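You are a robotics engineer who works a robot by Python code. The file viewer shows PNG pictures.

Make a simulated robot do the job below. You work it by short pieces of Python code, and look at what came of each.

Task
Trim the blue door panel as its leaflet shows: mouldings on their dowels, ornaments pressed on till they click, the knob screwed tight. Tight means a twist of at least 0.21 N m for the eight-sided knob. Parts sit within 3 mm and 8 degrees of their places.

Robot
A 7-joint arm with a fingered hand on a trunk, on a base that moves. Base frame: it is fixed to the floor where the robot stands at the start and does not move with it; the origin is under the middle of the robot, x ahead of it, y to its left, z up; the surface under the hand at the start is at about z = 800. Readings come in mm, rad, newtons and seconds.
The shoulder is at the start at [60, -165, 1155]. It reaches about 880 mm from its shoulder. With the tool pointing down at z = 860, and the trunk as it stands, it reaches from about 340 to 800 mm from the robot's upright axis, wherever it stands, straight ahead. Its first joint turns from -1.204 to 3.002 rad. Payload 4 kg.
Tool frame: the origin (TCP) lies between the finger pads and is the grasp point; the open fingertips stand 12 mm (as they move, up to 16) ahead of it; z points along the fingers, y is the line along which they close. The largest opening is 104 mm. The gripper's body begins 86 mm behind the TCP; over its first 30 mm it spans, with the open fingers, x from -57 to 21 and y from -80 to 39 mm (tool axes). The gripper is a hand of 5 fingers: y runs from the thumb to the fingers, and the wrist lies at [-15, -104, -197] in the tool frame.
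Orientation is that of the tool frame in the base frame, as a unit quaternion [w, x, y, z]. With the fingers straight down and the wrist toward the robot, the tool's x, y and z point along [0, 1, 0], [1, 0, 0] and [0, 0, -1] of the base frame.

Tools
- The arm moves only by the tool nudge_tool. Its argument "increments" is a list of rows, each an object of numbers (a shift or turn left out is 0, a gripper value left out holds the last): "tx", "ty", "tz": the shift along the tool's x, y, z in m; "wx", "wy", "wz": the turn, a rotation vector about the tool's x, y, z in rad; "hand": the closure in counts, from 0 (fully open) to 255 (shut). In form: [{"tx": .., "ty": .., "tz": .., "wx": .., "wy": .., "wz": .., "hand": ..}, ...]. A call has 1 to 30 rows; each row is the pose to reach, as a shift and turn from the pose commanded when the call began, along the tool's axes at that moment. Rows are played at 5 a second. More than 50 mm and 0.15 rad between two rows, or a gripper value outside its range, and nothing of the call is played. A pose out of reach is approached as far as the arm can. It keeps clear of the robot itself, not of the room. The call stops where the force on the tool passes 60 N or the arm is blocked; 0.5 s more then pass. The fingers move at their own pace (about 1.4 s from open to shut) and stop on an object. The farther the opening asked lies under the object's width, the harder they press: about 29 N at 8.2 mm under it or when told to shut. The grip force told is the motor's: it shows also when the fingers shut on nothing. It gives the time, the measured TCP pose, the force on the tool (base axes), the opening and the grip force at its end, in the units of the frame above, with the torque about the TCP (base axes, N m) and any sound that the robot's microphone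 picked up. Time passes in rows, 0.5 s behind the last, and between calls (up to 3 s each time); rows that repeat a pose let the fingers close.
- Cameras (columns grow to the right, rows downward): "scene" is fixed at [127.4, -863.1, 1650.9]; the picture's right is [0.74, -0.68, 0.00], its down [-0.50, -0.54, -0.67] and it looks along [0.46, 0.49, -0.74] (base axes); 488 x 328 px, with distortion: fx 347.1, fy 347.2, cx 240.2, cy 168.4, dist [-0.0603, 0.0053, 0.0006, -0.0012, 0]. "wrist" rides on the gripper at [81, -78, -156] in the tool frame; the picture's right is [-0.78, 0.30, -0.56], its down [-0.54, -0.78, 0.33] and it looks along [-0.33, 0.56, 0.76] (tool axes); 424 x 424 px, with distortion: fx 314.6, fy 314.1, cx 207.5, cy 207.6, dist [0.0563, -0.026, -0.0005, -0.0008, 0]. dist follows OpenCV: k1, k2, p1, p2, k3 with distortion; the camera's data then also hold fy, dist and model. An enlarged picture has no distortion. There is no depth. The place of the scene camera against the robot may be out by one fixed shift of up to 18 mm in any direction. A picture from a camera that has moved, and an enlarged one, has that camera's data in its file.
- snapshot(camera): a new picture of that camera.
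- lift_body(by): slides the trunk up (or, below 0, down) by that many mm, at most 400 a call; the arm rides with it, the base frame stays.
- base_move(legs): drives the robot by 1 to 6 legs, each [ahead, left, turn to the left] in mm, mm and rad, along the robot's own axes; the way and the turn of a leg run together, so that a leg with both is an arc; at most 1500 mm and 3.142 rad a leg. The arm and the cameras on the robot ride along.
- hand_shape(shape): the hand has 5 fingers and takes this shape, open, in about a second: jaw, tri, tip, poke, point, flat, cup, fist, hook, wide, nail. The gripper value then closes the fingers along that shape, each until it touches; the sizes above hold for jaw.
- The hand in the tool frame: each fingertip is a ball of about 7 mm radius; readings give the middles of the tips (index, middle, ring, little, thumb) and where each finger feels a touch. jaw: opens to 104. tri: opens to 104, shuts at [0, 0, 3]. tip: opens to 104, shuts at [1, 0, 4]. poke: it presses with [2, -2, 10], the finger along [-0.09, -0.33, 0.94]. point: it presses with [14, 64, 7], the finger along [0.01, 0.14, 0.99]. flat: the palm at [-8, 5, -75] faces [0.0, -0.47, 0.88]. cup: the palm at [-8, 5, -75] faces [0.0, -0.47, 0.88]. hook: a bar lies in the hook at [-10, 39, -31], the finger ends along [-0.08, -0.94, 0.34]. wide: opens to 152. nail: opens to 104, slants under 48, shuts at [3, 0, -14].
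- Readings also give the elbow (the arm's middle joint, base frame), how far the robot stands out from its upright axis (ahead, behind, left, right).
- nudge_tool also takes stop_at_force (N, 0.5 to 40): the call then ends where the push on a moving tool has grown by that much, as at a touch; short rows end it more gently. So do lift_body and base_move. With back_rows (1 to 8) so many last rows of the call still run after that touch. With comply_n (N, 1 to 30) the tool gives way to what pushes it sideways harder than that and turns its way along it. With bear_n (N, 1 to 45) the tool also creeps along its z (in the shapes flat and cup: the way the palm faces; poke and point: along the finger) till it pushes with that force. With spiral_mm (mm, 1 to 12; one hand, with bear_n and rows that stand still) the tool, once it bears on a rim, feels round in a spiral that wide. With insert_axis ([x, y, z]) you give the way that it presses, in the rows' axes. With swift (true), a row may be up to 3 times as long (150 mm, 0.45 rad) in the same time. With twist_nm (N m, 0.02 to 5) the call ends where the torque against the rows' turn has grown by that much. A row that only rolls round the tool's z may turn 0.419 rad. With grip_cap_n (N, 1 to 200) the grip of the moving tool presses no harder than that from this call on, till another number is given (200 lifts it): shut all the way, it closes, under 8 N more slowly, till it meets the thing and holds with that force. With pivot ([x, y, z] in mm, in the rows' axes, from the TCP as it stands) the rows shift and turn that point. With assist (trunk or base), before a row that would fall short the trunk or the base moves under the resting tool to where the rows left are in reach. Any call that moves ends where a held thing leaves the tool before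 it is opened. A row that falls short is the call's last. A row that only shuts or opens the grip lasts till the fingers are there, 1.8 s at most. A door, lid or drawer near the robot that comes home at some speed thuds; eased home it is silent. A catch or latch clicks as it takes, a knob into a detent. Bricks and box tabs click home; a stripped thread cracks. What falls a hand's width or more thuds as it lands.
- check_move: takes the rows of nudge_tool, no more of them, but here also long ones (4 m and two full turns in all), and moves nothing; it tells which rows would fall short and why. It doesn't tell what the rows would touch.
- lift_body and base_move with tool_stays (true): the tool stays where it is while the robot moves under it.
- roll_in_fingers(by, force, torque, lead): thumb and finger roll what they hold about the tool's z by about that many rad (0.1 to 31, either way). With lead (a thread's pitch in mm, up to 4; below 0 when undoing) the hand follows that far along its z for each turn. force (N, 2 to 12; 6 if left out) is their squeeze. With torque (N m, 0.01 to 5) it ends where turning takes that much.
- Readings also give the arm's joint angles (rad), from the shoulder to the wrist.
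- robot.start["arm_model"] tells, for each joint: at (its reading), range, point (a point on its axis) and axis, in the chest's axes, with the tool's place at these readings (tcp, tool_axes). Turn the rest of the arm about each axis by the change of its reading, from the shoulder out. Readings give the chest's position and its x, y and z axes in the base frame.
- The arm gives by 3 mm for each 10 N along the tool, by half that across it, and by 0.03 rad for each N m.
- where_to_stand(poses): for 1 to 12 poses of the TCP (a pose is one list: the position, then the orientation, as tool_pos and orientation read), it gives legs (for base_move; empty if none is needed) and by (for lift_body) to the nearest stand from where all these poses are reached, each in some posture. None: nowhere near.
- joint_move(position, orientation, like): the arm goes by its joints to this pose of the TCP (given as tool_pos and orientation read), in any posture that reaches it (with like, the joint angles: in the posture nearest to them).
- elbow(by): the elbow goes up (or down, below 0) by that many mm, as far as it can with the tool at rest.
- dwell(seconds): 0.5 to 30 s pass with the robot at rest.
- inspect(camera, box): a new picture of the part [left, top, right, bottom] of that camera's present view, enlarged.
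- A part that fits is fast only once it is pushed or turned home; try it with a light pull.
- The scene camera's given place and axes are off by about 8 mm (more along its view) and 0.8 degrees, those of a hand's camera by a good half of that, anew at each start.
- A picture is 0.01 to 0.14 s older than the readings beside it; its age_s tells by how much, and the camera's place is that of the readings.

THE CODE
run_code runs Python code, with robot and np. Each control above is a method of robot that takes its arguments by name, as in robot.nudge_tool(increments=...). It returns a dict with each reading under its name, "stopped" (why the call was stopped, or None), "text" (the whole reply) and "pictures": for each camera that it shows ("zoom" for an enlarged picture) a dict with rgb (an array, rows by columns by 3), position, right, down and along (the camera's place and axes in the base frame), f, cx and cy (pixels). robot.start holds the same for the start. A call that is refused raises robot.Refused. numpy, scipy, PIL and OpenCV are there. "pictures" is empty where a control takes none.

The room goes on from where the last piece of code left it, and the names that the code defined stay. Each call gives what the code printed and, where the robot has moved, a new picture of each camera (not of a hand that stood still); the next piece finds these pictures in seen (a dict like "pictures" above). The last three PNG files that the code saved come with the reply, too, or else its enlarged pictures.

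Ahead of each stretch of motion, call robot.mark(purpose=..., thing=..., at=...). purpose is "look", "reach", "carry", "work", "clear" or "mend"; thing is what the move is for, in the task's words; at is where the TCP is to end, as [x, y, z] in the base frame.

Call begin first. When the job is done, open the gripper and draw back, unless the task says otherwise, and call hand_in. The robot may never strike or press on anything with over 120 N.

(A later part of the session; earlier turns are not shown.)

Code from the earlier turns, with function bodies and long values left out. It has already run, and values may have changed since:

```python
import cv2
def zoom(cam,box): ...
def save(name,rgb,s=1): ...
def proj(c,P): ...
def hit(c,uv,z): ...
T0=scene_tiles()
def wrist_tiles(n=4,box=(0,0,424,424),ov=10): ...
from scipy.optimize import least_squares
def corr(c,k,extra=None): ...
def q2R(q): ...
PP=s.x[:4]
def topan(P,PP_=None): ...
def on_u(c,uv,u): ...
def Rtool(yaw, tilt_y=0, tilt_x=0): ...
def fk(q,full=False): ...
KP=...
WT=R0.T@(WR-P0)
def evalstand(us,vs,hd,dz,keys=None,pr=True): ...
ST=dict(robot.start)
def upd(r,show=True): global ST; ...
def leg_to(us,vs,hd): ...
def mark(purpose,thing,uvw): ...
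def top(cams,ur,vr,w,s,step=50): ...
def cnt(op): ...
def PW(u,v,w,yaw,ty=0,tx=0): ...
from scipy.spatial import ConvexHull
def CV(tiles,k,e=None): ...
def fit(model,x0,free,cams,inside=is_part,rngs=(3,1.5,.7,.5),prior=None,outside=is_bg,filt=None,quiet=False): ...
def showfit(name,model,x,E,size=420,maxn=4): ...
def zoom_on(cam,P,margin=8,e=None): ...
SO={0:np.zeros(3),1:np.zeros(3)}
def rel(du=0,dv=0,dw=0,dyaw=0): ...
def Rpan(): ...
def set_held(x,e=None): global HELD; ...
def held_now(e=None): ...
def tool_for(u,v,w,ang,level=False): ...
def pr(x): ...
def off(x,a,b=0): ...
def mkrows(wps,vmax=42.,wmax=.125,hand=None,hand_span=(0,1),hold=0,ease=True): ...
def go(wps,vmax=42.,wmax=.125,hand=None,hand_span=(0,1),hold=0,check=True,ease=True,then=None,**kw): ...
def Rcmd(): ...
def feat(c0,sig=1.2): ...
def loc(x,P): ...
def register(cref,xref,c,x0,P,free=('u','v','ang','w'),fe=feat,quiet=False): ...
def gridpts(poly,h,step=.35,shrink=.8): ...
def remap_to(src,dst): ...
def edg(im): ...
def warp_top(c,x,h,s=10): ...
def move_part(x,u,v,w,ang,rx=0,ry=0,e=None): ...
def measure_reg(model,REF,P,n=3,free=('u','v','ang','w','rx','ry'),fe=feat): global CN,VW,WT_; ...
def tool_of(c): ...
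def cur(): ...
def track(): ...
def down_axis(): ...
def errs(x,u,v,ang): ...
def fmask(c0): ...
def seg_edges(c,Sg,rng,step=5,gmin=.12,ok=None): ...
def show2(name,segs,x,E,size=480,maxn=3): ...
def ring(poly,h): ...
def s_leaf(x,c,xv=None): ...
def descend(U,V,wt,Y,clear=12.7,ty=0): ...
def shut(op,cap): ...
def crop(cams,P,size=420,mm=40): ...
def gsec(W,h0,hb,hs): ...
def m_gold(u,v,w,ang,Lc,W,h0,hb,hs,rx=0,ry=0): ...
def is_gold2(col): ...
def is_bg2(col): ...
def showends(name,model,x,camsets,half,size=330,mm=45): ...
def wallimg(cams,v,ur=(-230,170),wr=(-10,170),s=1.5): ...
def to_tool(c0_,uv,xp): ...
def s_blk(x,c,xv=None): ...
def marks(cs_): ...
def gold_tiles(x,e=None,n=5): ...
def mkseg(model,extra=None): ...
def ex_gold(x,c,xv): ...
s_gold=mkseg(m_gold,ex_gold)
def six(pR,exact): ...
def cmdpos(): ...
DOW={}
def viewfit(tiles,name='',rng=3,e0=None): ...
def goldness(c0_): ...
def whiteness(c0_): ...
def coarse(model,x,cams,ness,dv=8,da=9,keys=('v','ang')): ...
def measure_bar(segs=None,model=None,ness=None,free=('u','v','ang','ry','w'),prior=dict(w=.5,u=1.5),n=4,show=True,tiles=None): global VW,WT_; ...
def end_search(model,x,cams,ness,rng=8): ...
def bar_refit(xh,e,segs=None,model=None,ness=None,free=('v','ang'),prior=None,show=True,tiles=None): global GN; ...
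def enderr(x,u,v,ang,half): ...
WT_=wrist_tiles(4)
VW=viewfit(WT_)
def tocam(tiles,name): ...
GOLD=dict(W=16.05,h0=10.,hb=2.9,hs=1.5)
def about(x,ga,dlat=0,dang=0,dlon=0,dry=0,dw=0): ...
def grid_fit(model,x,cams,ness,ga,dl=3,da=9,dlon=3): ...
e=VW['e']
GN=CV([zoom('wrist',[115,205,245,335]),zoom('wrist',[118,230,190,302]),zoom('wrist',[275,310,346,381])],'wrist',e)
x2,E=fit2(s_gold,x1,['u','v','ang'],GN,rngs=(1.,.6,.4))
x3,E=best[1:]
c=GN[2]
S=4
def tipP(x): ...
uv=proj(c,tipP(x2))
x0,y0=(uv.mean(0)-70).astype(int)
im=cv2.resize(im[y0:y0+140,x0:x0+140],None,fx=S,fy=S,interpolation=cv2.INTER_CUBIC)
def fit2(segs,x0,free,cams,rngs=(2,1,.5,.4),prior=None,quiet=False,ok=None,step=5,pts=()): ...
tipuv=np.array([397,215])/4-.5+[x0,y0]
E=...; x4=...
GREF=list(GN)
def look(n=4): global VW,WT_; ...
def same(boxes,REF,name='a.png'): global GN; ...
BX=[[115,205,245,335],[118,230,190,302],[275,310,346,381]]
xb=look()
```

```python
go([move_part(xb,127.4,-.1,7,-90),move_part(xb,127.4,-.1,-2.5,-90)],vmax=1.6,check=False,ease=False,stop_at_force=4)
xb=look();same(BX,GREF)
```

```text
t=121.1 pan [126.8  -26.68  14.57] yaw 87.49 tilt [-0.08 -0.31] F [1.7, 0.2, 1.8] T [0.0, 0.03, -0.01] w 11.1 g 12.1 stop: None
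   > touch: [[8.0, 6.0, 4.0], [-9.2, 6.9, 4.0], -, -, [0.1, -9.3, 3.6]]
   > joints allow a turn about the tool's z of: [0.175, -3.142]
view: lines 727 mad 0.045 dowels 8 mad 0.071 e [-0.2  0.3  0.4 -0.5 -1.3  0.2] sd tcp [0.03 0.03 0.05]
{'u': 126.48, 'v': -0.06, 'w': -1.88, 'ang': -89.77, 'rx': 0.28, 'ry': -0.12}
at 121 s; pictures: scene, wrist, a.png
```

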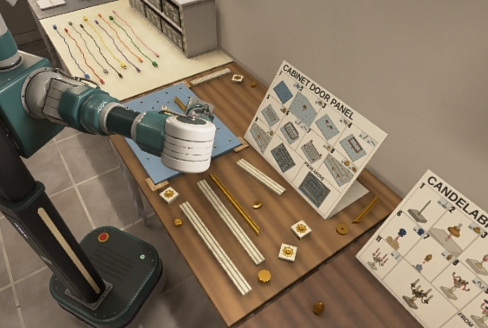

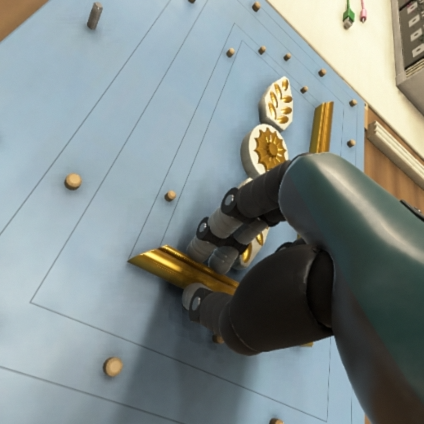

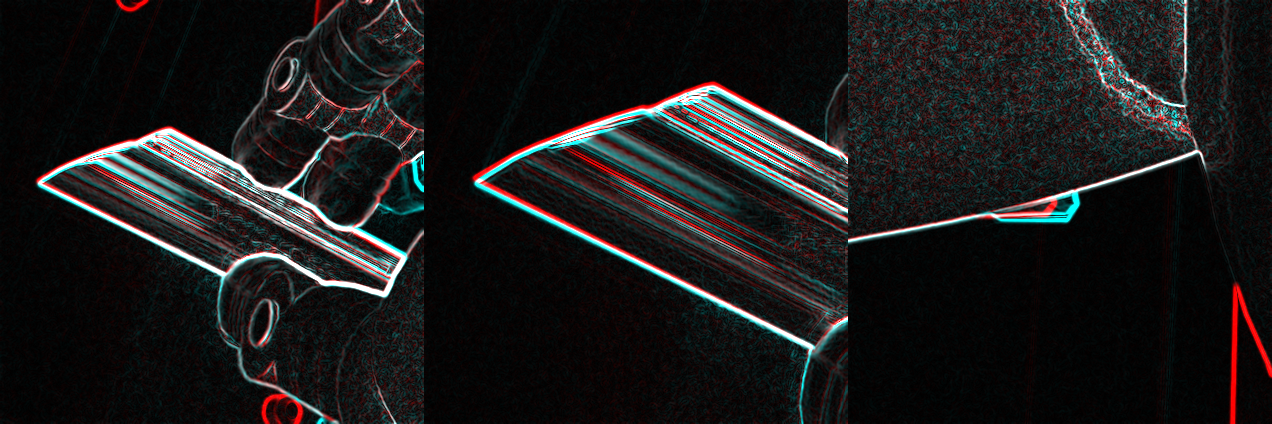

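```python
xs0=dict(xb,u=127.3,v=0,w=0,ang=-90,rx=0,ry=0)
xs1,E=fit2(s_gold,xs0,['u','v','ang'],GN,rngs=(1.,.6,.4));show2('a.png',s_gold,xs1,E)
```

```text
u=127.25(0.02) v=-0.20(0.04) ang=-89.66(0.02) n [105, 147, 22] mad 0.069
at 121 s; pictures: a.png
```

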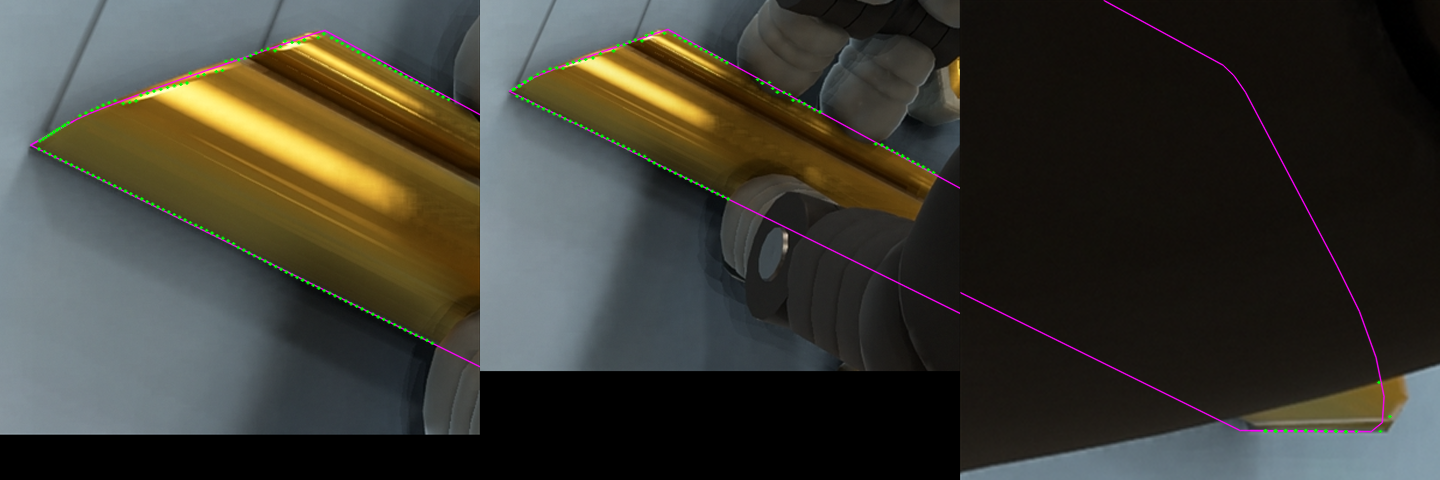

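```python
go([rel(0,0,-1.5)],vmax=1.5,check=False,ease=False,then=cnt(26))
for k in('gs11','gs1-1'): DOW.pop(k)
ZT=PP[2]-18.2
zA=corr(zoom('scene',[315,190,395,244]),'scene');zB=corr(zoom('scene',[345,230,425,284]),'scene');zC=corr(zoom('scene',[385,150,465,204]),'scene');zD=corr(zoom('scene',[345,110,425,164]),'scene')
save('a.png',np.vstack([np.hstack([zA['rgb'],zB['rgb']]),np.hstack([zC['rgb'],zD['rgb']])]),1.6)
zA['src']=zoom('scene',[315,190,395,244]);zA['rgb']=zA['src']['rgb']
xs2,E=fit(m_gold,dict(GOLD,u=645,v=293,w=-18.2,ang=100,Lc=61.8),['u','v','ang'],[zA],inside=is_gold2,outside=is_bg2,rngs=(8,5,3,1.5,1));showfit('b.png',m_gold,xs2,E)
```

```text
t=123.0 pan [128.77 -26.48  11.06] yaw 87.53 tilt [ 0.06 -0.47] F [-0.3, 0.2, 0.3] T [-0.02, -0.01, 0.04] w 25.9 g 0.0 stop: None
   > joints allow a turn about the tool's z of: [0.175, -3.142]
u=654.80(0.06) v=301.11(0.16) ang=100.83(0.07) n [89] mad 0.242
at 123 s; pictures: scene, wrist, a.png, b.png
```

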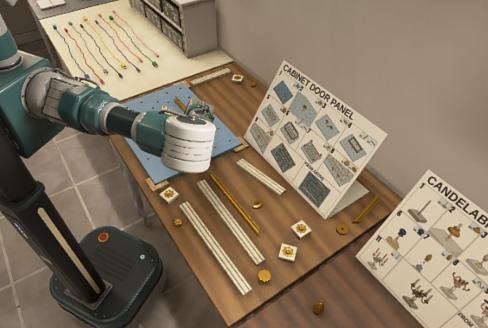

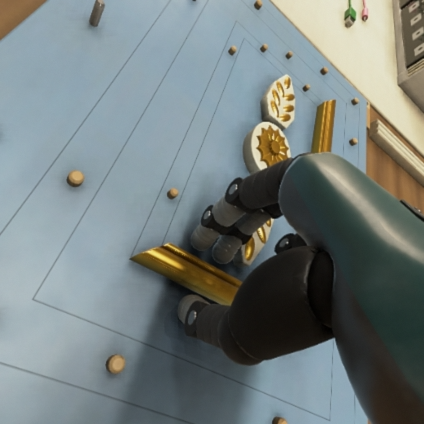

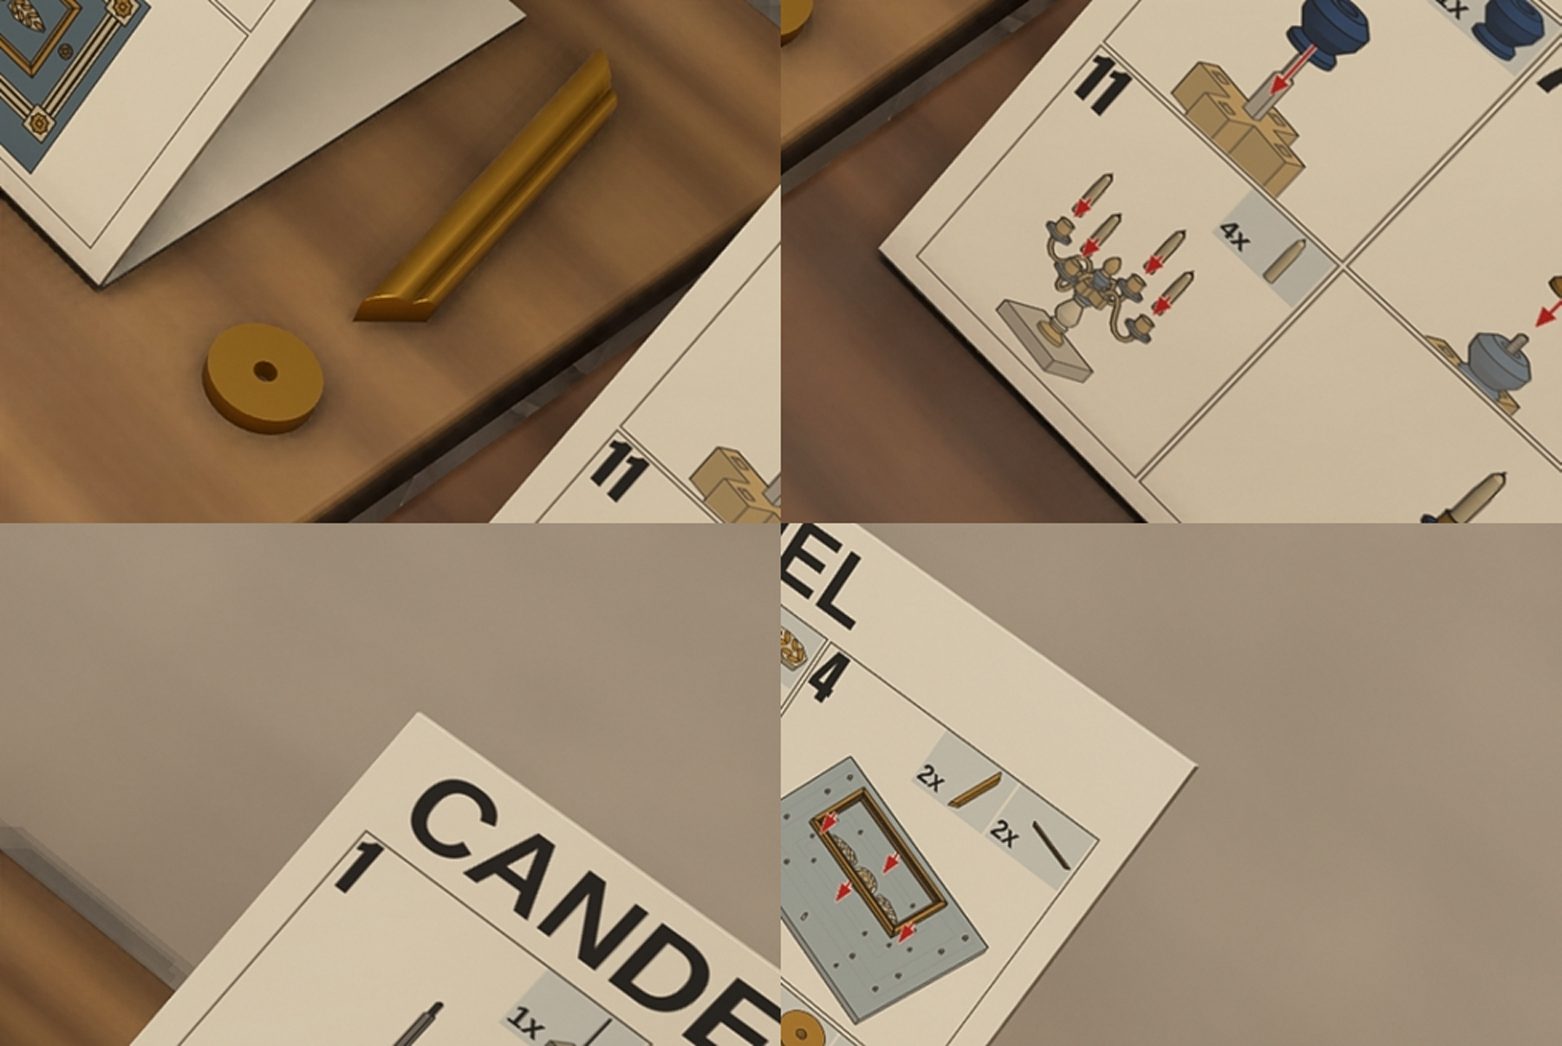

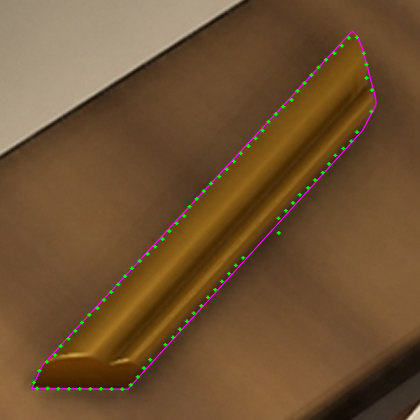

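```python
q16=lambda p,ox=0,oy=0:(np.array(p,float)+.5)/1.6-.5-[ox,oy]
LBR=topan(hit(zA,q16((100,289)),ZT));LFB=topan(hit(zA,q16((526,17)),ZT+2));CBL=topan(hit(zB,q16((879,254),488),ZT))
LTR=on_u(zD,q16((1197,767),488,327),LBR[0]);CTL=on_u(zC,q16((419,713),0,327),CBL[0])
print(LBR,LFB,LTR,CBL,CTL,'table edge',topan(hit(zA,q16((540,363)),ZT)),'washer',topan(hit(zA,q16((265,371)),ZT+5)))
print('CBL other',topan(hit(zB,q16((1145,520),488),ZT)))
def plate_d(P,u0,u1,b,t):
    d=np.array(t[1:])-b[1:];L=np.linalg.norm(d);d=d/L;q=P[:,1:]-b[1:];s=np.clip(q@d,0,L)
    return np.sqrt(((q-s[:,None]*d)**2).sum(1)+np.maximum(np.maximum(u0-P[:,0],P[:,0]-u1),0)**2)-2
def caps(a,b,r0,r1=None,n=5): t=np.linspace(0,1,n)[:,None];return np.c_[np.array(a)+(np.array(b)-a)*t,r0+((r1 or r0)-r0)*t]
def hand_pts(op):
    ty=op/2+7.5;ky=np.interp(op,[11,34,61,102],[36,44,48.5,52]);S=[]
    for x,k in((8,0),(-9,6)): S+=[caps((x,ty,4),(x,ky+k,-31),8,10),caps((x,ky+k,-31),(x,27,-72),10,12)]
    S+=[caps((-27,27,-74),(-26,5,-42),11,10),caps((-26,5,-42),(-25,-7,-58),10,8),caps((-44,22,-80),(-40,0,-52),11,10)]
    for x in(8,-15,-42): S.append(caps((x,22,-84),(x*.55-6,-45,-122),16,25))
    S+=[caps((0,-ty,3),(0,-ty-16,-35),9,12),caps((0,-ty-16,-35),(-2,-55,-95),14,22),caps((-15,-55,-131),(-15,-104,-197),38,38),[[-15,-104,-197,58]],caps((20,-70,-160),(87,-88,-170),14,25)]
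    return np.vstack(S)
def clearance(pR,op,elbow=None):
    H=hand_pts(op);P=topan(pR[0]+H[:,:3]@pR[1].T);r=H[:,3]
    if elbow is not None:
        F=caps(topan(pR[0]+pR[1]@WT),elbow,48,55,8);P=np.vstack([P,F[:,:3]]);r=np.r_[r,F[:,3]]
    d=[plate_d(P,LBR[0]-420,LBR[0],LBR,LTR)-r,plate_d(P,CBL[0],CBL[0]+500,CBL,CTL)-r,441-P[:,1]-r];return np.array([a.min() for a in d])
for a in(-30,-36):
  U,V=off(xs2,a)
  for th in(0,8,14):
    print(a,th,round(U),round(V),[(yw,clearance(PW(U,V,-5,yw,-th),44)[:2].round().tolist()) for yw in(55,65,72,80,90)])
print(Rpan().T@Rtool(65,-8),Rpan().T@Rtool(65,8))
```

```text
[608.48  174.862 -18.2  ] [609.256 365.129 -16.2  ] [608.48  325.294 245.238] [742.023 160.366 -18.2  ] [742.023 309.191 247.417] table edge [702.214 267.664 -18.2  ] washer [659.384 192.706 -13.2  ]
CBL other [838.583 161.641 -18.2  ]
-30 0 660 272 [(55, [33.0, -22.0]), (65, [29.0, -32.0]), (72, [27.0, -39.0]), (80, [25.0, -51.0]), (90, [24.0, -53.0])]
-30 8 660 272 [(55, [22.0, -4.0]), (65, [20.0, -14.0]), (72, [18.0, -20.0]), (80, [18.0, -30.0]), (90, [18.0, -43.0])]
-30 14 660 272 [(55, [15.0, 8.0]), (65, [13.0, -3.0]), (72, [13.0, -11.0]), (80, [13.0, -19.0]), (90, [15.0, -29.0])]
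-36 0 662 266 [(55, [29.0, -21.0]), (65, [26.0, -28.0]), (72, [24.0, -36.0]), (80, [23.0, -46.0]), (90, [21.0, -58.0])]
-36 8 662 266 [(55, [19.0, -2.0]), (65, [17.0, -13.0]), (72, [16.0, -19.0]), (80, [15.0, -26.0]), (90, [16.0, -38.0])]
-36 14 662 266 [(55, [13.0, 9.0]), (65, [10.0, -0.0]), (72, [10.0, -8.0]), (80, [11.0, -17.0]), (90, [14.0, -26.0])]
[[-0.419 -0.906  0.059]
 [-0.897  0.423  0.126]
 [-0.139  0.    -0.99 ]] [[-0.419 -0.906 -0.059]
 [-0.897  0.423 -0.126]
 [ 0.139  0.    -0.99 ]]
at 123 s; pictures: none, as the robot has not moved
```

```python
U,V=off(xs2,-34)
for th in(0,6,12,18,25,32):
    print(th,[(yw,clearance(PW(U,V,-5,yw,-th),40)[:2].round().astype(int).tolist()) for yw in(30,40,48,55,62,70,80,90,100)])
zz=corr(zoom('scene',[300,225,400,292]),'scene');save('a.png',top([zz,zA,zB],(560,800),(60,400),-18.2,2.5,20))
```

```text
0 [(30, [34, 2]), (40, [33, -6]), (48, [32, -15]), (55, [30, -21]), (62, [28, -26]), (70, [26, -35]), (80, [23, -48]), (90, [22, -56]), (100, [21, -40])]
6 [(30, [25, 15]), (40, [24, 6]), (48, [24, 0]), (55, [23, -8]), (62, [21, -15]), (70, [19, -21]), (80, [18, -32]), (90, [18, -46]), (100, [19, -58])]
12 [(30, [15, 29]), (40, [15, 19]), (48, [16, 11]), (55, [16, 5]), (62, [14, -2]), (70, [13, -11]), (80, [13, -21]), (90, [15, -30]), (100, [19, -45])]
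18 [(30, [6, 41]), (40, [7, 31]), (48, [8, 23]), (55, [10, 15]), (62, [8, 8]), (70, [7, 1]), (80, [9, -11]), (90, [13, -23]), (100, [19, -31])]
25 [(30, [-4, 55]), (40, [-1, 45]), (48, [0, 36]), (55, [3, 27]), (62, [1, 19]), (70, [2, 10]), (80, [6, -2]), (90, [13, -13]), (100, [18, -26])]
32 [(30, [-13, 65]), (40, [-8, 55]), (48, [-7, 47]), (55, [-3, 39]), (62, [-4, 30]), (70, [-2, 19]), (80, [4, 6]), (90, [13, -7]), (100, [17, -20])]
at 123 s; pictures: a.png
```

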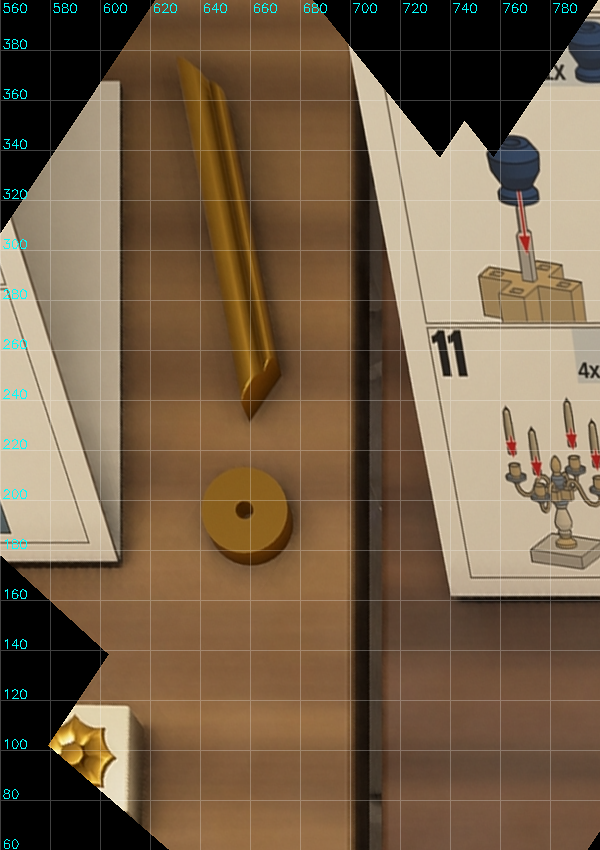

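```python
def arm_pts(l):
    A=np.array(l['chest axes']).T;c=np.array(l['chest position']);p,R,pts,axs=fk(np.array(l['joint angles']),True);return c+pts@A.T,axs@A.T,c+A@p
def draw_cyl(im,c,P,ax,r,h0,h1,col):
    a=np.cross(ax,[0.1,0.2,1]);a/=np.linalg.norm(a);b=np.cross(ax,a);t=np.linspace(0,2*np.pi,40)[:,None]
    for h in(h0,h1): cv2.polylines(im,[(proj(c,P+ax*h+r*(np.cos(t)*a+np.sin(t)*b))*16).astype(np.int32)],True,col,1,cv2.LINE_AA,4)
l=robot.start;p=np.array(l['tool_pos']);R=q2R(l['orientation']);pts,axs,tcp=arm_pts(l);Wc=p+R@WT
vc=crop(CV(T0,'scene'),p+R@[-10,-50,-110.],900,400);im=vc['rgb'].copy()
draw_cyl(im,vc,Wc,axs[5],42,-34,34,(255,0,0));draw_cyl(im,vc,Wc,axs[6],38,45,83,(0,255,0))
for x,y,z,r in hand_pts(103):
    P=p+R@[x,y,z];uv=proj(vc,P);cv2.circle(im,tuple(map(int,uv)),int(r*vc['f']/np.linalg.norm(P-vc['position'])),(255,255,0),1)
save('a.png',im)
```

```text
at 123 s; pictures: a.png
```

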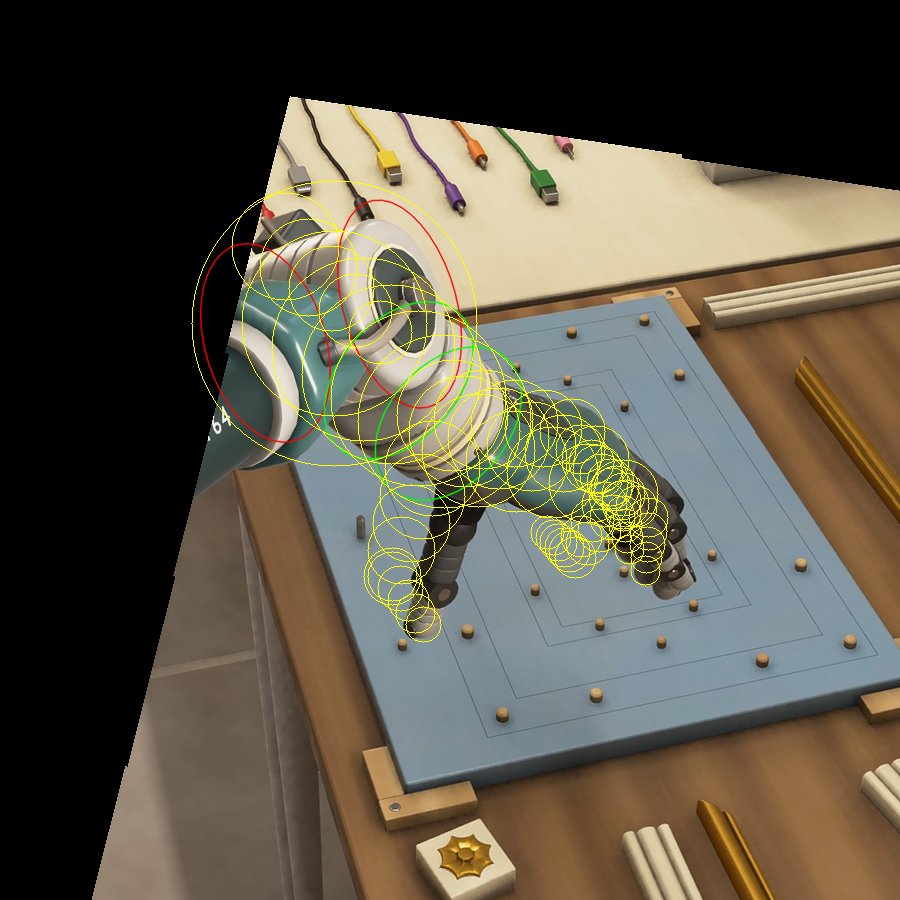

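```python
def hand_pts(op):
    ty=op/2+7.5;ky=np.interp(op,[11,34,61,102],[36,44,48.5,52]);S=[]
    for x,k in((8,0),(-9,6)): S+=[caps((x,ty,4),(x,ky+k,-31),8,10),caps((x,ky+k,-31),(x,27,-72),10,12)]
    S+=[caps((-27,27,-74),(-26,5,-42),11,10),caps((-26,5,-42),(-25,-7,-58),10,8),caps((-44,22,-80),(-40,0,-52),11,10)]
    for x in(8,-15,-42): S.append(caps((x,22,-84),(x*.55-6,-45,-122),16,25))
    S+=[caps((0,-ty,3),(0,-ty-10,-35),9,12),caps((0,-ty-10,-35),(-2,-50,-95),14,21),caps((-15,-55,-131),(-15,-104,-197),35,35),[[-15,-104,-197,51]],caps((20,-70,-160),(87,-88,-170),14,25)]
    return np.vstack(S)
U,V=off(xs2,-26)
for th in(10,13,16): print(th,[(yw,clearance(PW(U,V,-5,yw,-th),52)[:2].round().astype(int).tolist()) for yw in(45,50,55,60,65)])
xgn,E=fit(m_gold,dict(GOLD,u=405,v=-18,w=-18.2,ang=180,Lc=126.9),['u','v','ang'],CV(T0,'scene'),inside=is_gold2,outside=is_bg2,rngs=(8,5,3,1.5,1))
KP.update(gsr=(U,V,-5,53,-13),gsr0=(U,120,40,53,-13),gsrp=(-127,-26,15,90,-13),gln=(xgn['u'],xgn['v'],-5,0,0),glnp=(0,-62,15,0,0))
for s_ in((470,-375,30,0),(450,-365,20,0)): print(s_);evalstand(*s_,keys=('gsr','gsr0','gsrp','gln','glnp','rn','rp'))
```

```text
10 [(45, [21, 13]), (50, [21, 7]), (55, [21, 2]), (60, [21, -4]), (65, [20, -9])]
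13 [(45, [17, 19]), (50, [17, 14]), (55, [17, 8]), (60, [18, 3]), (65, [17, -3])]
16 [(45, [13, 24]), (50, [13, 19]), (55, [14, 14]), (60, [15, 9]), (65, [14, 3])]
u=407.57(0.18) v=-14.39(0.03) ang=180.02(0.03) n [80, 78, 75] mad 0.178
(470, -375, 30, 0)
  gln d=299 n 9 margin 0.19 j4 [ 0.85  1.39 -1.38  2.33  0.45 -1.31  1.7 ] elb [ 726. -155.  290.] wr [ 304. -248. -146.]
 glnp d=516 n 6 margin 0.46 j2 [ 1.57  0.06 -1.95  1.47  1.01 -1.47  2.08] elb [300. -80. 330.] wr [ 467.  129. -126.]
  gsr d=636 n26 margin 0.64 j4 [ 0.74  1.15 -0.62  0.67  1.79 -0.96 -1.29] elb [ 679. -124.  240.] wr [ 419. -664. -147.]
 gsrp d=601 n 9 margin 0.41 j2 [ 1.27  0.01 -1.46  0.98  1.09 -0.83 -0.08] elb [ 294. -100.  241.] wr [ 581.  106. -127.]
   rn none d=211
   rp none d=676
 gsr0 d=492 n26 margin 0.68 j2 [ 0.23  1.89 -0.96  1.58 -0.37  0.37  1.66] elb [ 759. -220.  430.] wr [ 285. -586. -102.]
base [  61.568 -296.063 1156.   ] [ 359.957 -506.199  337.883]
(450, -365, 20, 0)
  gln d=288 n 7 margin 0.15 j4 [ 0.47  1.27 -0.96  2.36  0.4  -1.36  1.49] elb [ 730. -197.  241.] wr [ 299. -219. -146.]
 glnp d=494 n 6 margin 0.36 j2 [ 1.47 -0.04 -1.84  1.57  0.88 -1.6   2.06] elb [305. -59. 298.] wr [ 394.  180. -126.]
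  gsr d=636 n26 margin 0.64 j4 [ 0.92  1.05 -0.84  0.68  1.81 -0.97 -1.33] elb [ 669. -123.  241.] wr [ 485. -609. -147.]
 gsrp d=579 n 7 margin 0.31 j2 [ 1.18 -0.09 -1.39  1.13  0.94 -0.93 -0.06] elb [297. -88. 213.] wr [ 511.  177. -127.]
   rn none d=206
   rp none d=654
 gsr0 d=495 n24 margin 0.84 j6 [-0.27  1.07  0.5   1.57  1.43 -1.17 -0.93] elb [ 743. -283.  186.] wr [ 339. -556. -102.]
base [  98.527 -260.127 1156.   ] [ 318.846 -475.097  337.883]
at 123 s; pictures: none, as the robot has not moved
```

```python
mark('reach','second long gold moulding',[xgn['u'],xgn['v'],-5])
go([rel(0,0,24),PW(166,58,48,-10)],hand=cnt(34),hand_span=(.3,1));print(ST['joint angles'])
leg=leg_to(465,-375,40);print(leg)
upd(robot.base_move(legs=[leg]));print(ST['robot x, y, heading'])
W10=wrist_tiles(4);VW=viewfit(W10,rng=4)
```

```text
t=126.5 pan [165.13  56.67  47.52] yaw -10.13 tilt [0.05 0.09] F [-0.1, 0.0, -0.2] T [-0.03, -0.01, -0.01] w 32.2 g 0.2 stop: None
   > joints allow a turn about the tool's z of: [1.396, -0.873]
[0.932, 1.607, -1.29, 2.384, 0.648, -1.333, 1.689]
target [  37.661 -309.9  ] 0.5463668167745638
[-245.25034561383, -226.6142722923771, 0.17036681677456378]
t=129.1 pan [395.48  -1.38  49.48] yaw 0.24 tilt [-0.08  0.15] F [-0.2, -0.4, 0.5] T [-0.01, -0.02, 0.0] w 32.2 g 0.2 stop: None
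[40.6, -305.4, 0.556]
view: lines 0 mad 0.000 dowels 0 mad 0.000 e [0. 0. 0. 0. 0. 0.] sd tcp [0.87 0.87 0.83]
at 129 s; pictures: scene, wrist, 1054_zoom.png, 1055_zoom.png, 1056_zoom.png
```

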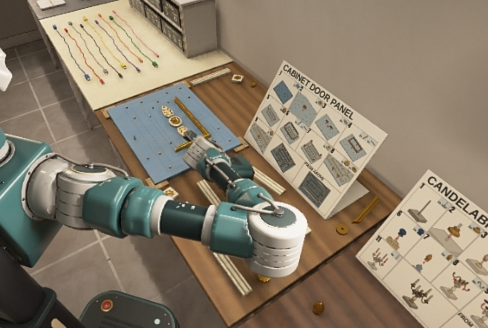

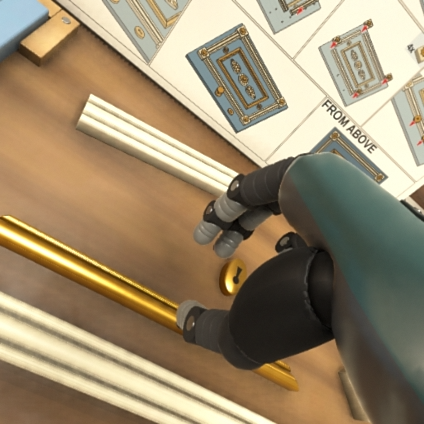

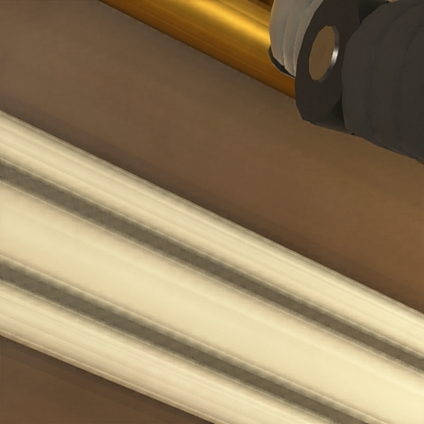

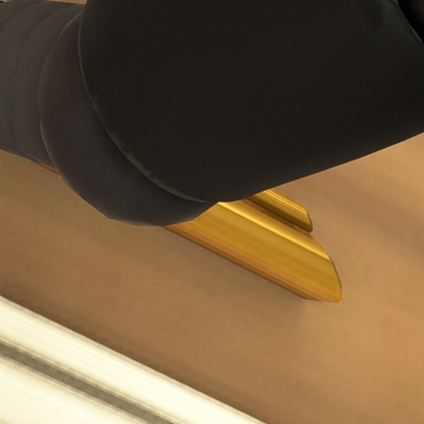

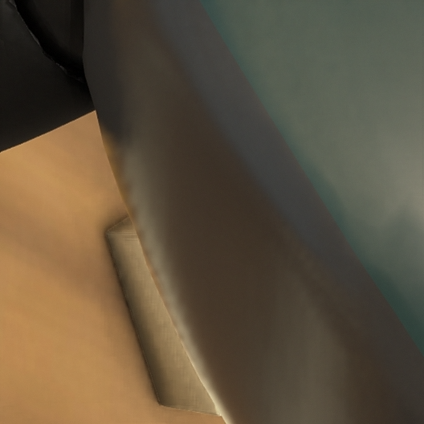

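```python
STAND=2;SO[2]=np.zeros(3);SO[1]=np.zeros(3)
T2=[zoom('scene',[x,y,x+80,y+54]) for y in (80,112,140) for x in (108,165)]
save('a.png',top(CV(T2,'scene'),(-230,230),(-200,160),0,2.6))
c10=CV(W10,'wrist')
xgn,E=fit2(s_gold,xgn,['u','v','ang'],c10,rngs=(6,3,1.5,.6));showends('b.png',m_gold,xgn,[(c10,-1),(c10,1)],124,size=400,mm=45)
save('c.png',top(c10,(230,600),(-110,150),-8,2.8,20))
```

```text
u=408.03(0.10) v=-13.17(0.01) ang=180.06(0.01) n [179, 97, 41, 77] mad 0.065
at 129 s; pictures: a.png, b.png, c.png
```

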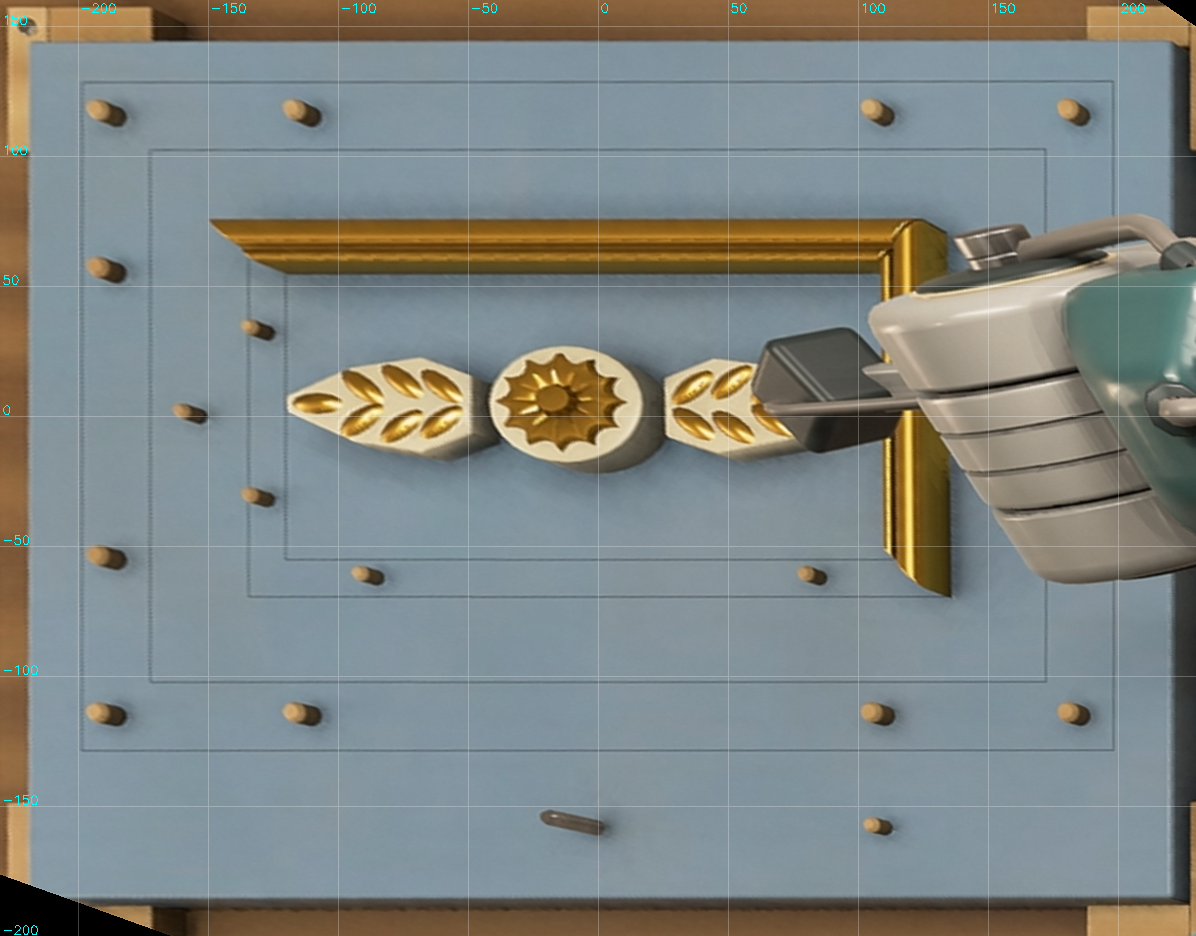

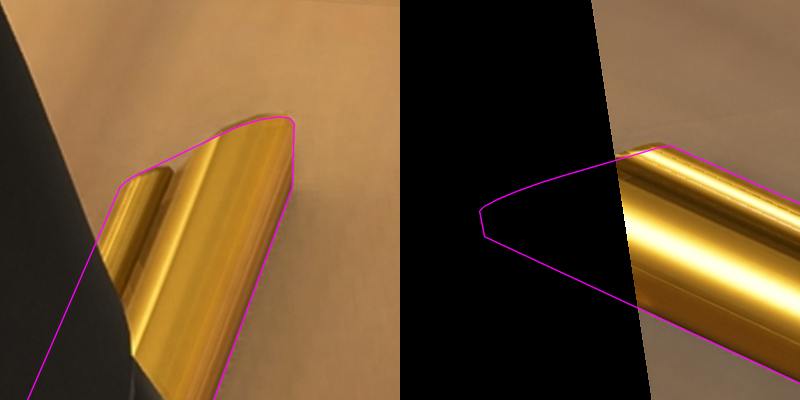

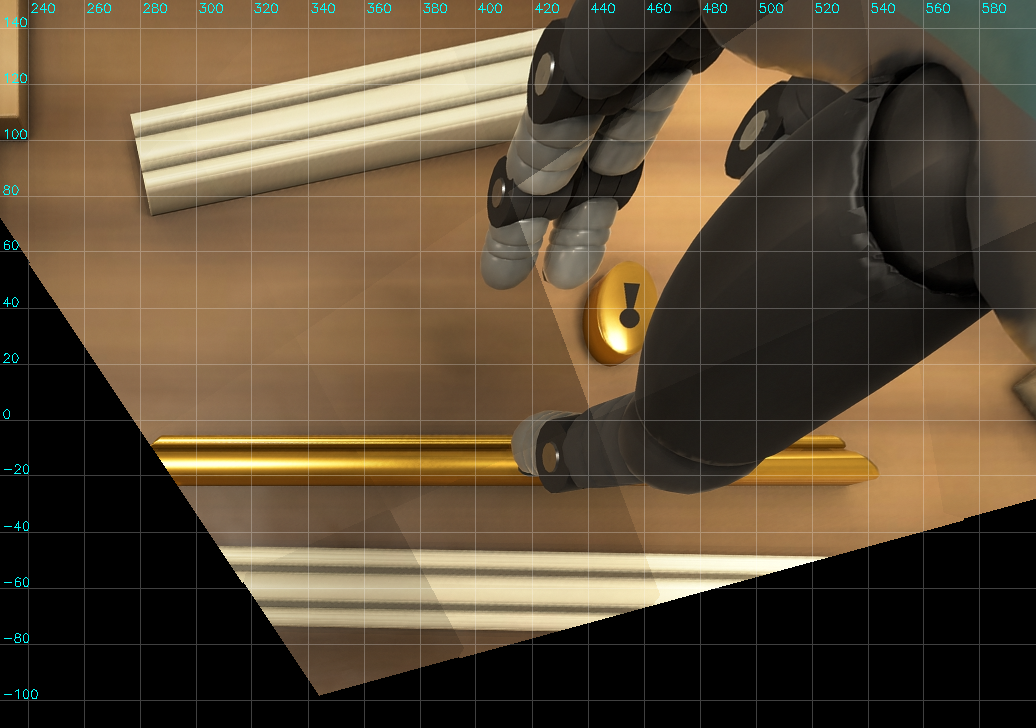

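```python
U,V=xgn['u']+1,xgn['v']+2
go([PW(U-3,V+2,18,0),PW(U,V,4,0)],vmax=20,check=False,hand=cnt(30))
W11=wrist_tiles(3);c11=CV(W11,'wrist');xgn,E=fit2(s_gold,xgn,['u','v','ang'],c11,rngs=(4,2,1,.6))
go([PW(xgn['u']+1,xgn['v']+1,-18.2+12.7,0)],vmax=4,check=False,stop_at_force=3)
shut(0,12);print(ST['fingertips'])
xb=bar_refit(dict(xgn,rx=0,ry=0),None,free=('u','v','ang'),show=False)
xb,E=fit2(s_gold,dict(xb,ry=0),['u','v','ang'],GN,rngs=(1.5,.8,.4));showends('a.png',m_gold,xb,[(GN,-1),(GN,1)],124,size=450,mm=45);set_held(xb)
```

```text
t=130.5 pan [407.94 -12.16   4.5 ] yaw 0.30 tilt [0.08 0.11] F [0.6, 0.1, -1.1] T [0.01, 0.02, -0.02] w 30.0 g 0.1 stop: None
   > joints allow a turn about the tool's z of: [1.396, -0.873]
u=406.78(0.11) v=-13.74(0.01) ang=180.11(0.01) n [185, 65, 49, 51] mad 0.084
t=131.8 pan [409.45  -8.98  -6.87] yaw -0.26 tilt [0.04 0.16] F [-1.0, -0.7, 1.0] T [0.01, 0.05, -0.02] w 30.5 g 0.1 stop: None
   > touch: [-, -, -, -, [4.3, -25.6, 12.4]]
   > joints allow a turn about the tool's z of: [1.396, -0.873]
t=133.3 pan [409.31  -9.24  -6.91] yaw -0.27 tilt [0.02 0.11] F [-0.5, 0.4, 0.6] T [0.01, 0.06, 0.01] w 11.2 g 12.4 stop: None
   > mean force: [-0.59, 0.34, 2.18]
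   > touch: [[8.5, 7.2, 3.7], [-8.9, 6.6, 4.0], -, -, [-0.4, -9.4, 4.4]]
   > joints allow a turn about the tool's z of: [1.396, -0.873]
[[8.6, 11.1, 2.7], [-9.7, 11.1, 4.1], [-25.0, -8.1, -59.1], [-36.0, -7.9, -64.8], [-0.4, -15.1, 3.0]]
u=406.75(0.08) v=-10.59(0.01) ang=179.90(0.01) n [111, 20, 101, 95, 81] mad 0.070
u=407.00(0.08) v=-10.60(0.01) ang=179.94(0.01) n [110, 21, 101, 94, 81] mad 0.072
in hand [ 2.3  -1.39 11.29] [0.11 0.02 0.21]
at 133 s; pictures: scene, wrist, a.png
```

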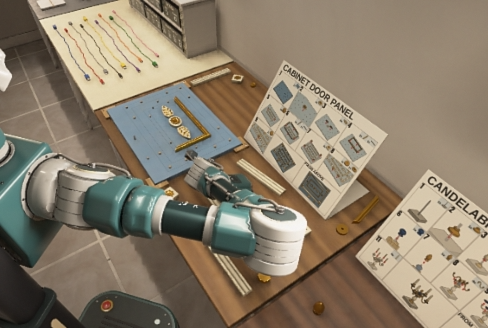

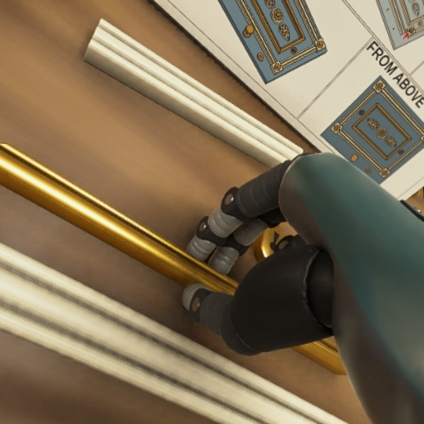

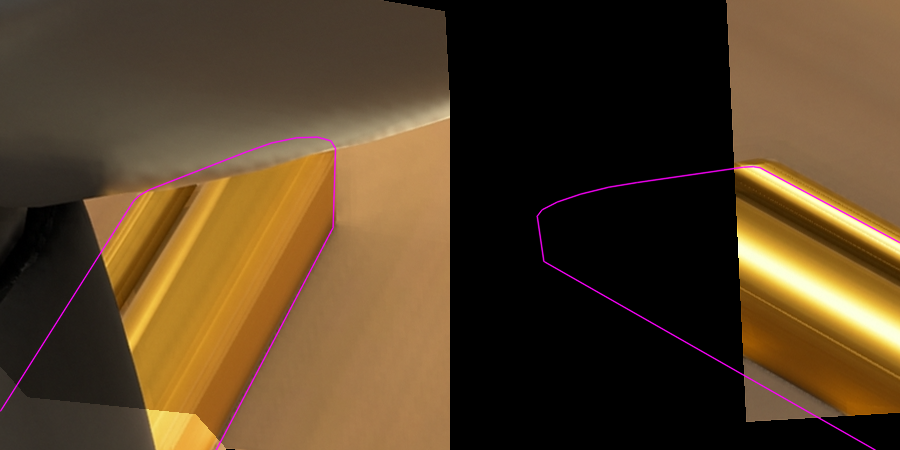

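```python
mark('carry','second long gold moulding',[2,-61,12])
go([rel(0,0,32),tool_for(250,-40,30,180,True),tool_for(40,-64,28,180,True),tool_for(0,-65,19,180,True)]);print(ST['joint angles'])
def ok_gold(i,a,b): return True
def seg_ok(n_extra,inside,outside):
    def mk(n): return lambda i,a,b: i>=n-n_extra or (inside(a) and outside(b))
    return mk
_seg_edges=seg_edges
def seg_edges(c,Sg,rng,step=5,gmin=.12,ok=None): return _seg_edges(c,Sg,rng,step,gmin,ok(len(Sg)) if ok else None)
OKG=seg_ok(2,lambda c:c[0]>c[2]+12 and c[2]/max(c[1],1)<.8 or c[0]>230,lambda c:not is_gold2(c))
xh=look();e=VW['e']
z=CV([zoom('wrist',[0,20,380,400])],'wrist',e);x1=grid_fit(m_gold,xh,z,goldness,0,da=5,dlon=.1);pr(x1)
GN=CV(gold_tiles(x1,e),'wrist',e)
x2,E=fit2(s_gold,x1,['u','v','ang','ry','w'],GN,rngs=(2,1.2,.6,.4),prior=dict(w=.5,u=1),ok=OKG);showends('a.png',m_gold,x2,[(GN,-1),(GN,1)],124,size=450,mm=45)
zs=zoom_on('scene',m_gold(**x2));cz=corr(zs,'scene');im=cv2.resize(zs['rgb'],None,fx=2,fy=2,interpolation=cv2.INTER_CUBIC);uv=proj(cz,m_gold(**x2))*2+.5
cv2.polylines(im,[(uv[ConvexHull(uv).vertices]*16).astype(np.int32)],True,(255,0,255),1,cv2.LINE_AA,4);save('b.png',im)
```

```text
t=136.4 pan [  2.62 -62.67  31.32] yaw -0.17 tilt [-0.09 -0.05] F [-0.1, -0.1, -0.7] T [0.02, 0.01, -0.03] w 10.4 g 11.8 stop: None
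   > touch: [[9.2, 7.4, 3.2], [-8.2, 6.8, 4.1], -, -, [0.0, -9.2, 3.4]]
   > joints allow a turn about the tool's z of: [1.92, -3.665]
[1.168, 0.304, -1.34, 1.557, 0.55, -1.84, 1.782]
view: lines 382 mad 0.028 dowels 4 mad 0.066 e [-0.2  1.1 -0.7 -0.6  0.4  1. ] sd tcp [0.06 0.03 0.05]
{'u': 0.66, 'v': -65.42, 'w': 20.08, 'ang': 179.97, 'rx': 0.16, 'ry': 0.1}
{'W': 16.05, 'h0': 10.0, 'hb': 2.9, 'hs': 1.5, 'u': 0.75, 'v': -64.42, 'w': 20.07, 'ang': -178.36, 'Lc': 126.9, 'rx': 0.16, 'ry': 0.1}
u=-3.53(0.56) v=-63.50(0.08) ang=-178.97(0.06) ry=0.45(0.14) w=16.87(0.17) n [55, 4, 94, 174, 107] mad 0.018
at 136 s; pictures: scene, wrist, a.png, b.png
```

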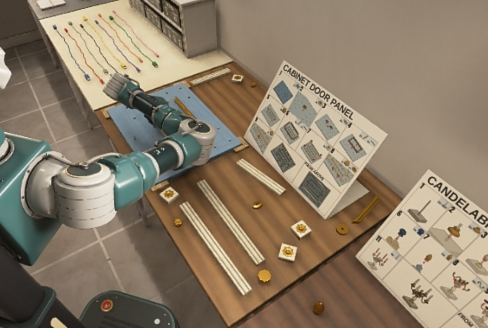

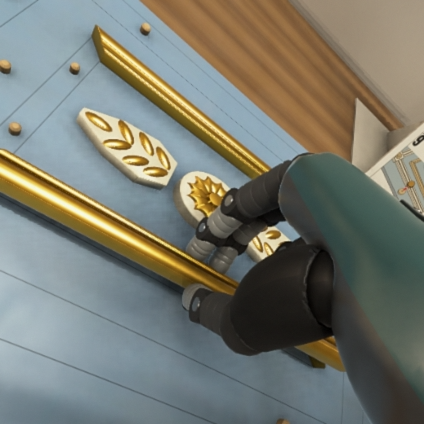

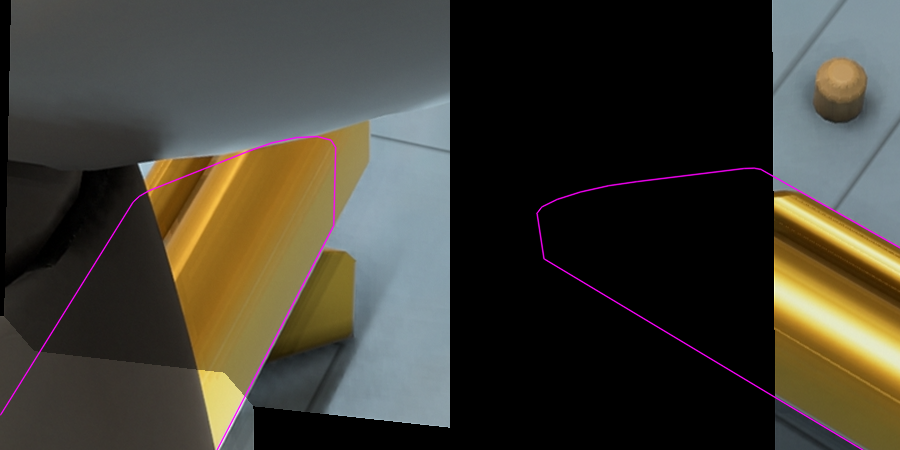

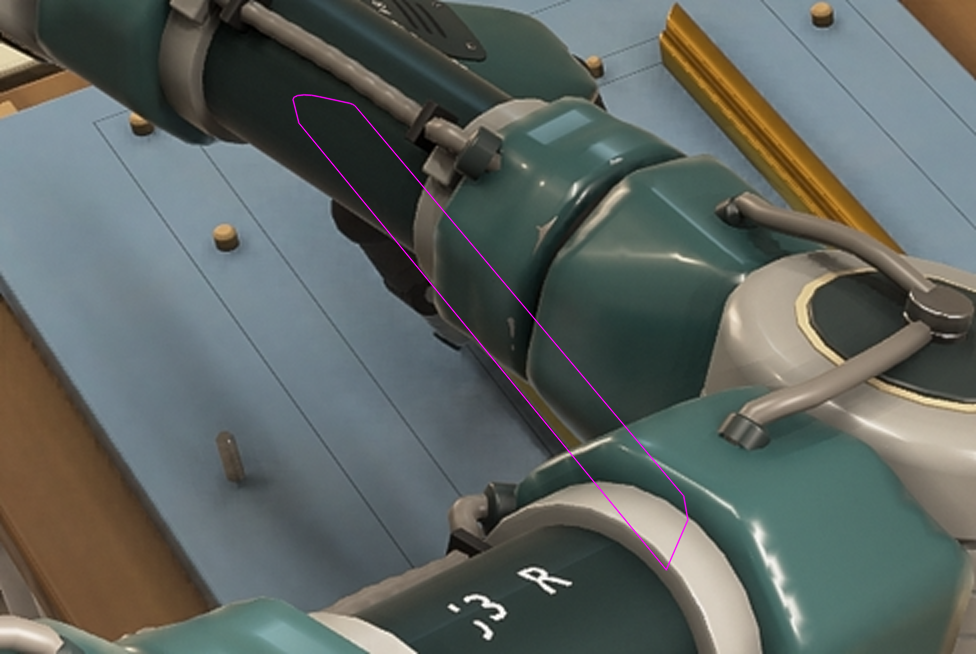

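```python
x3,E=fit2(s_gold,dict(x1,ang=181.2,hs=.8),['v','ang','ry','hs'],GN,rngs=(2,1.2,.6,.4),ok=OKG)
x3=end_search(m_gold,x3,[GN[0],GN[-1]],goldness)
x3,E=fit2(s_gold,x3,['u','v','ang','ry','hs'],GN,rngs=(1.2,.6,.4),ok=OKG)
showends('a.png',m_gold,x3,[(GN,-1),(GN,1)],124,size=550,mm=45)
```

```text
v=-64.63(0.01) ang=180.54(0.02) ry=1.76(0.06) hs=0.89(0.86) n [62, 5, 88, 175, 106] mad 0.043
u=-0.51(0.45) v=-64.65(0.01) ang=180.41(0.05) ry=2.08(0.13) hs=0.89(20.00) n [61, 5, 87, 174, 107] mad 0.029
at 136 s; pictures: a.png
```

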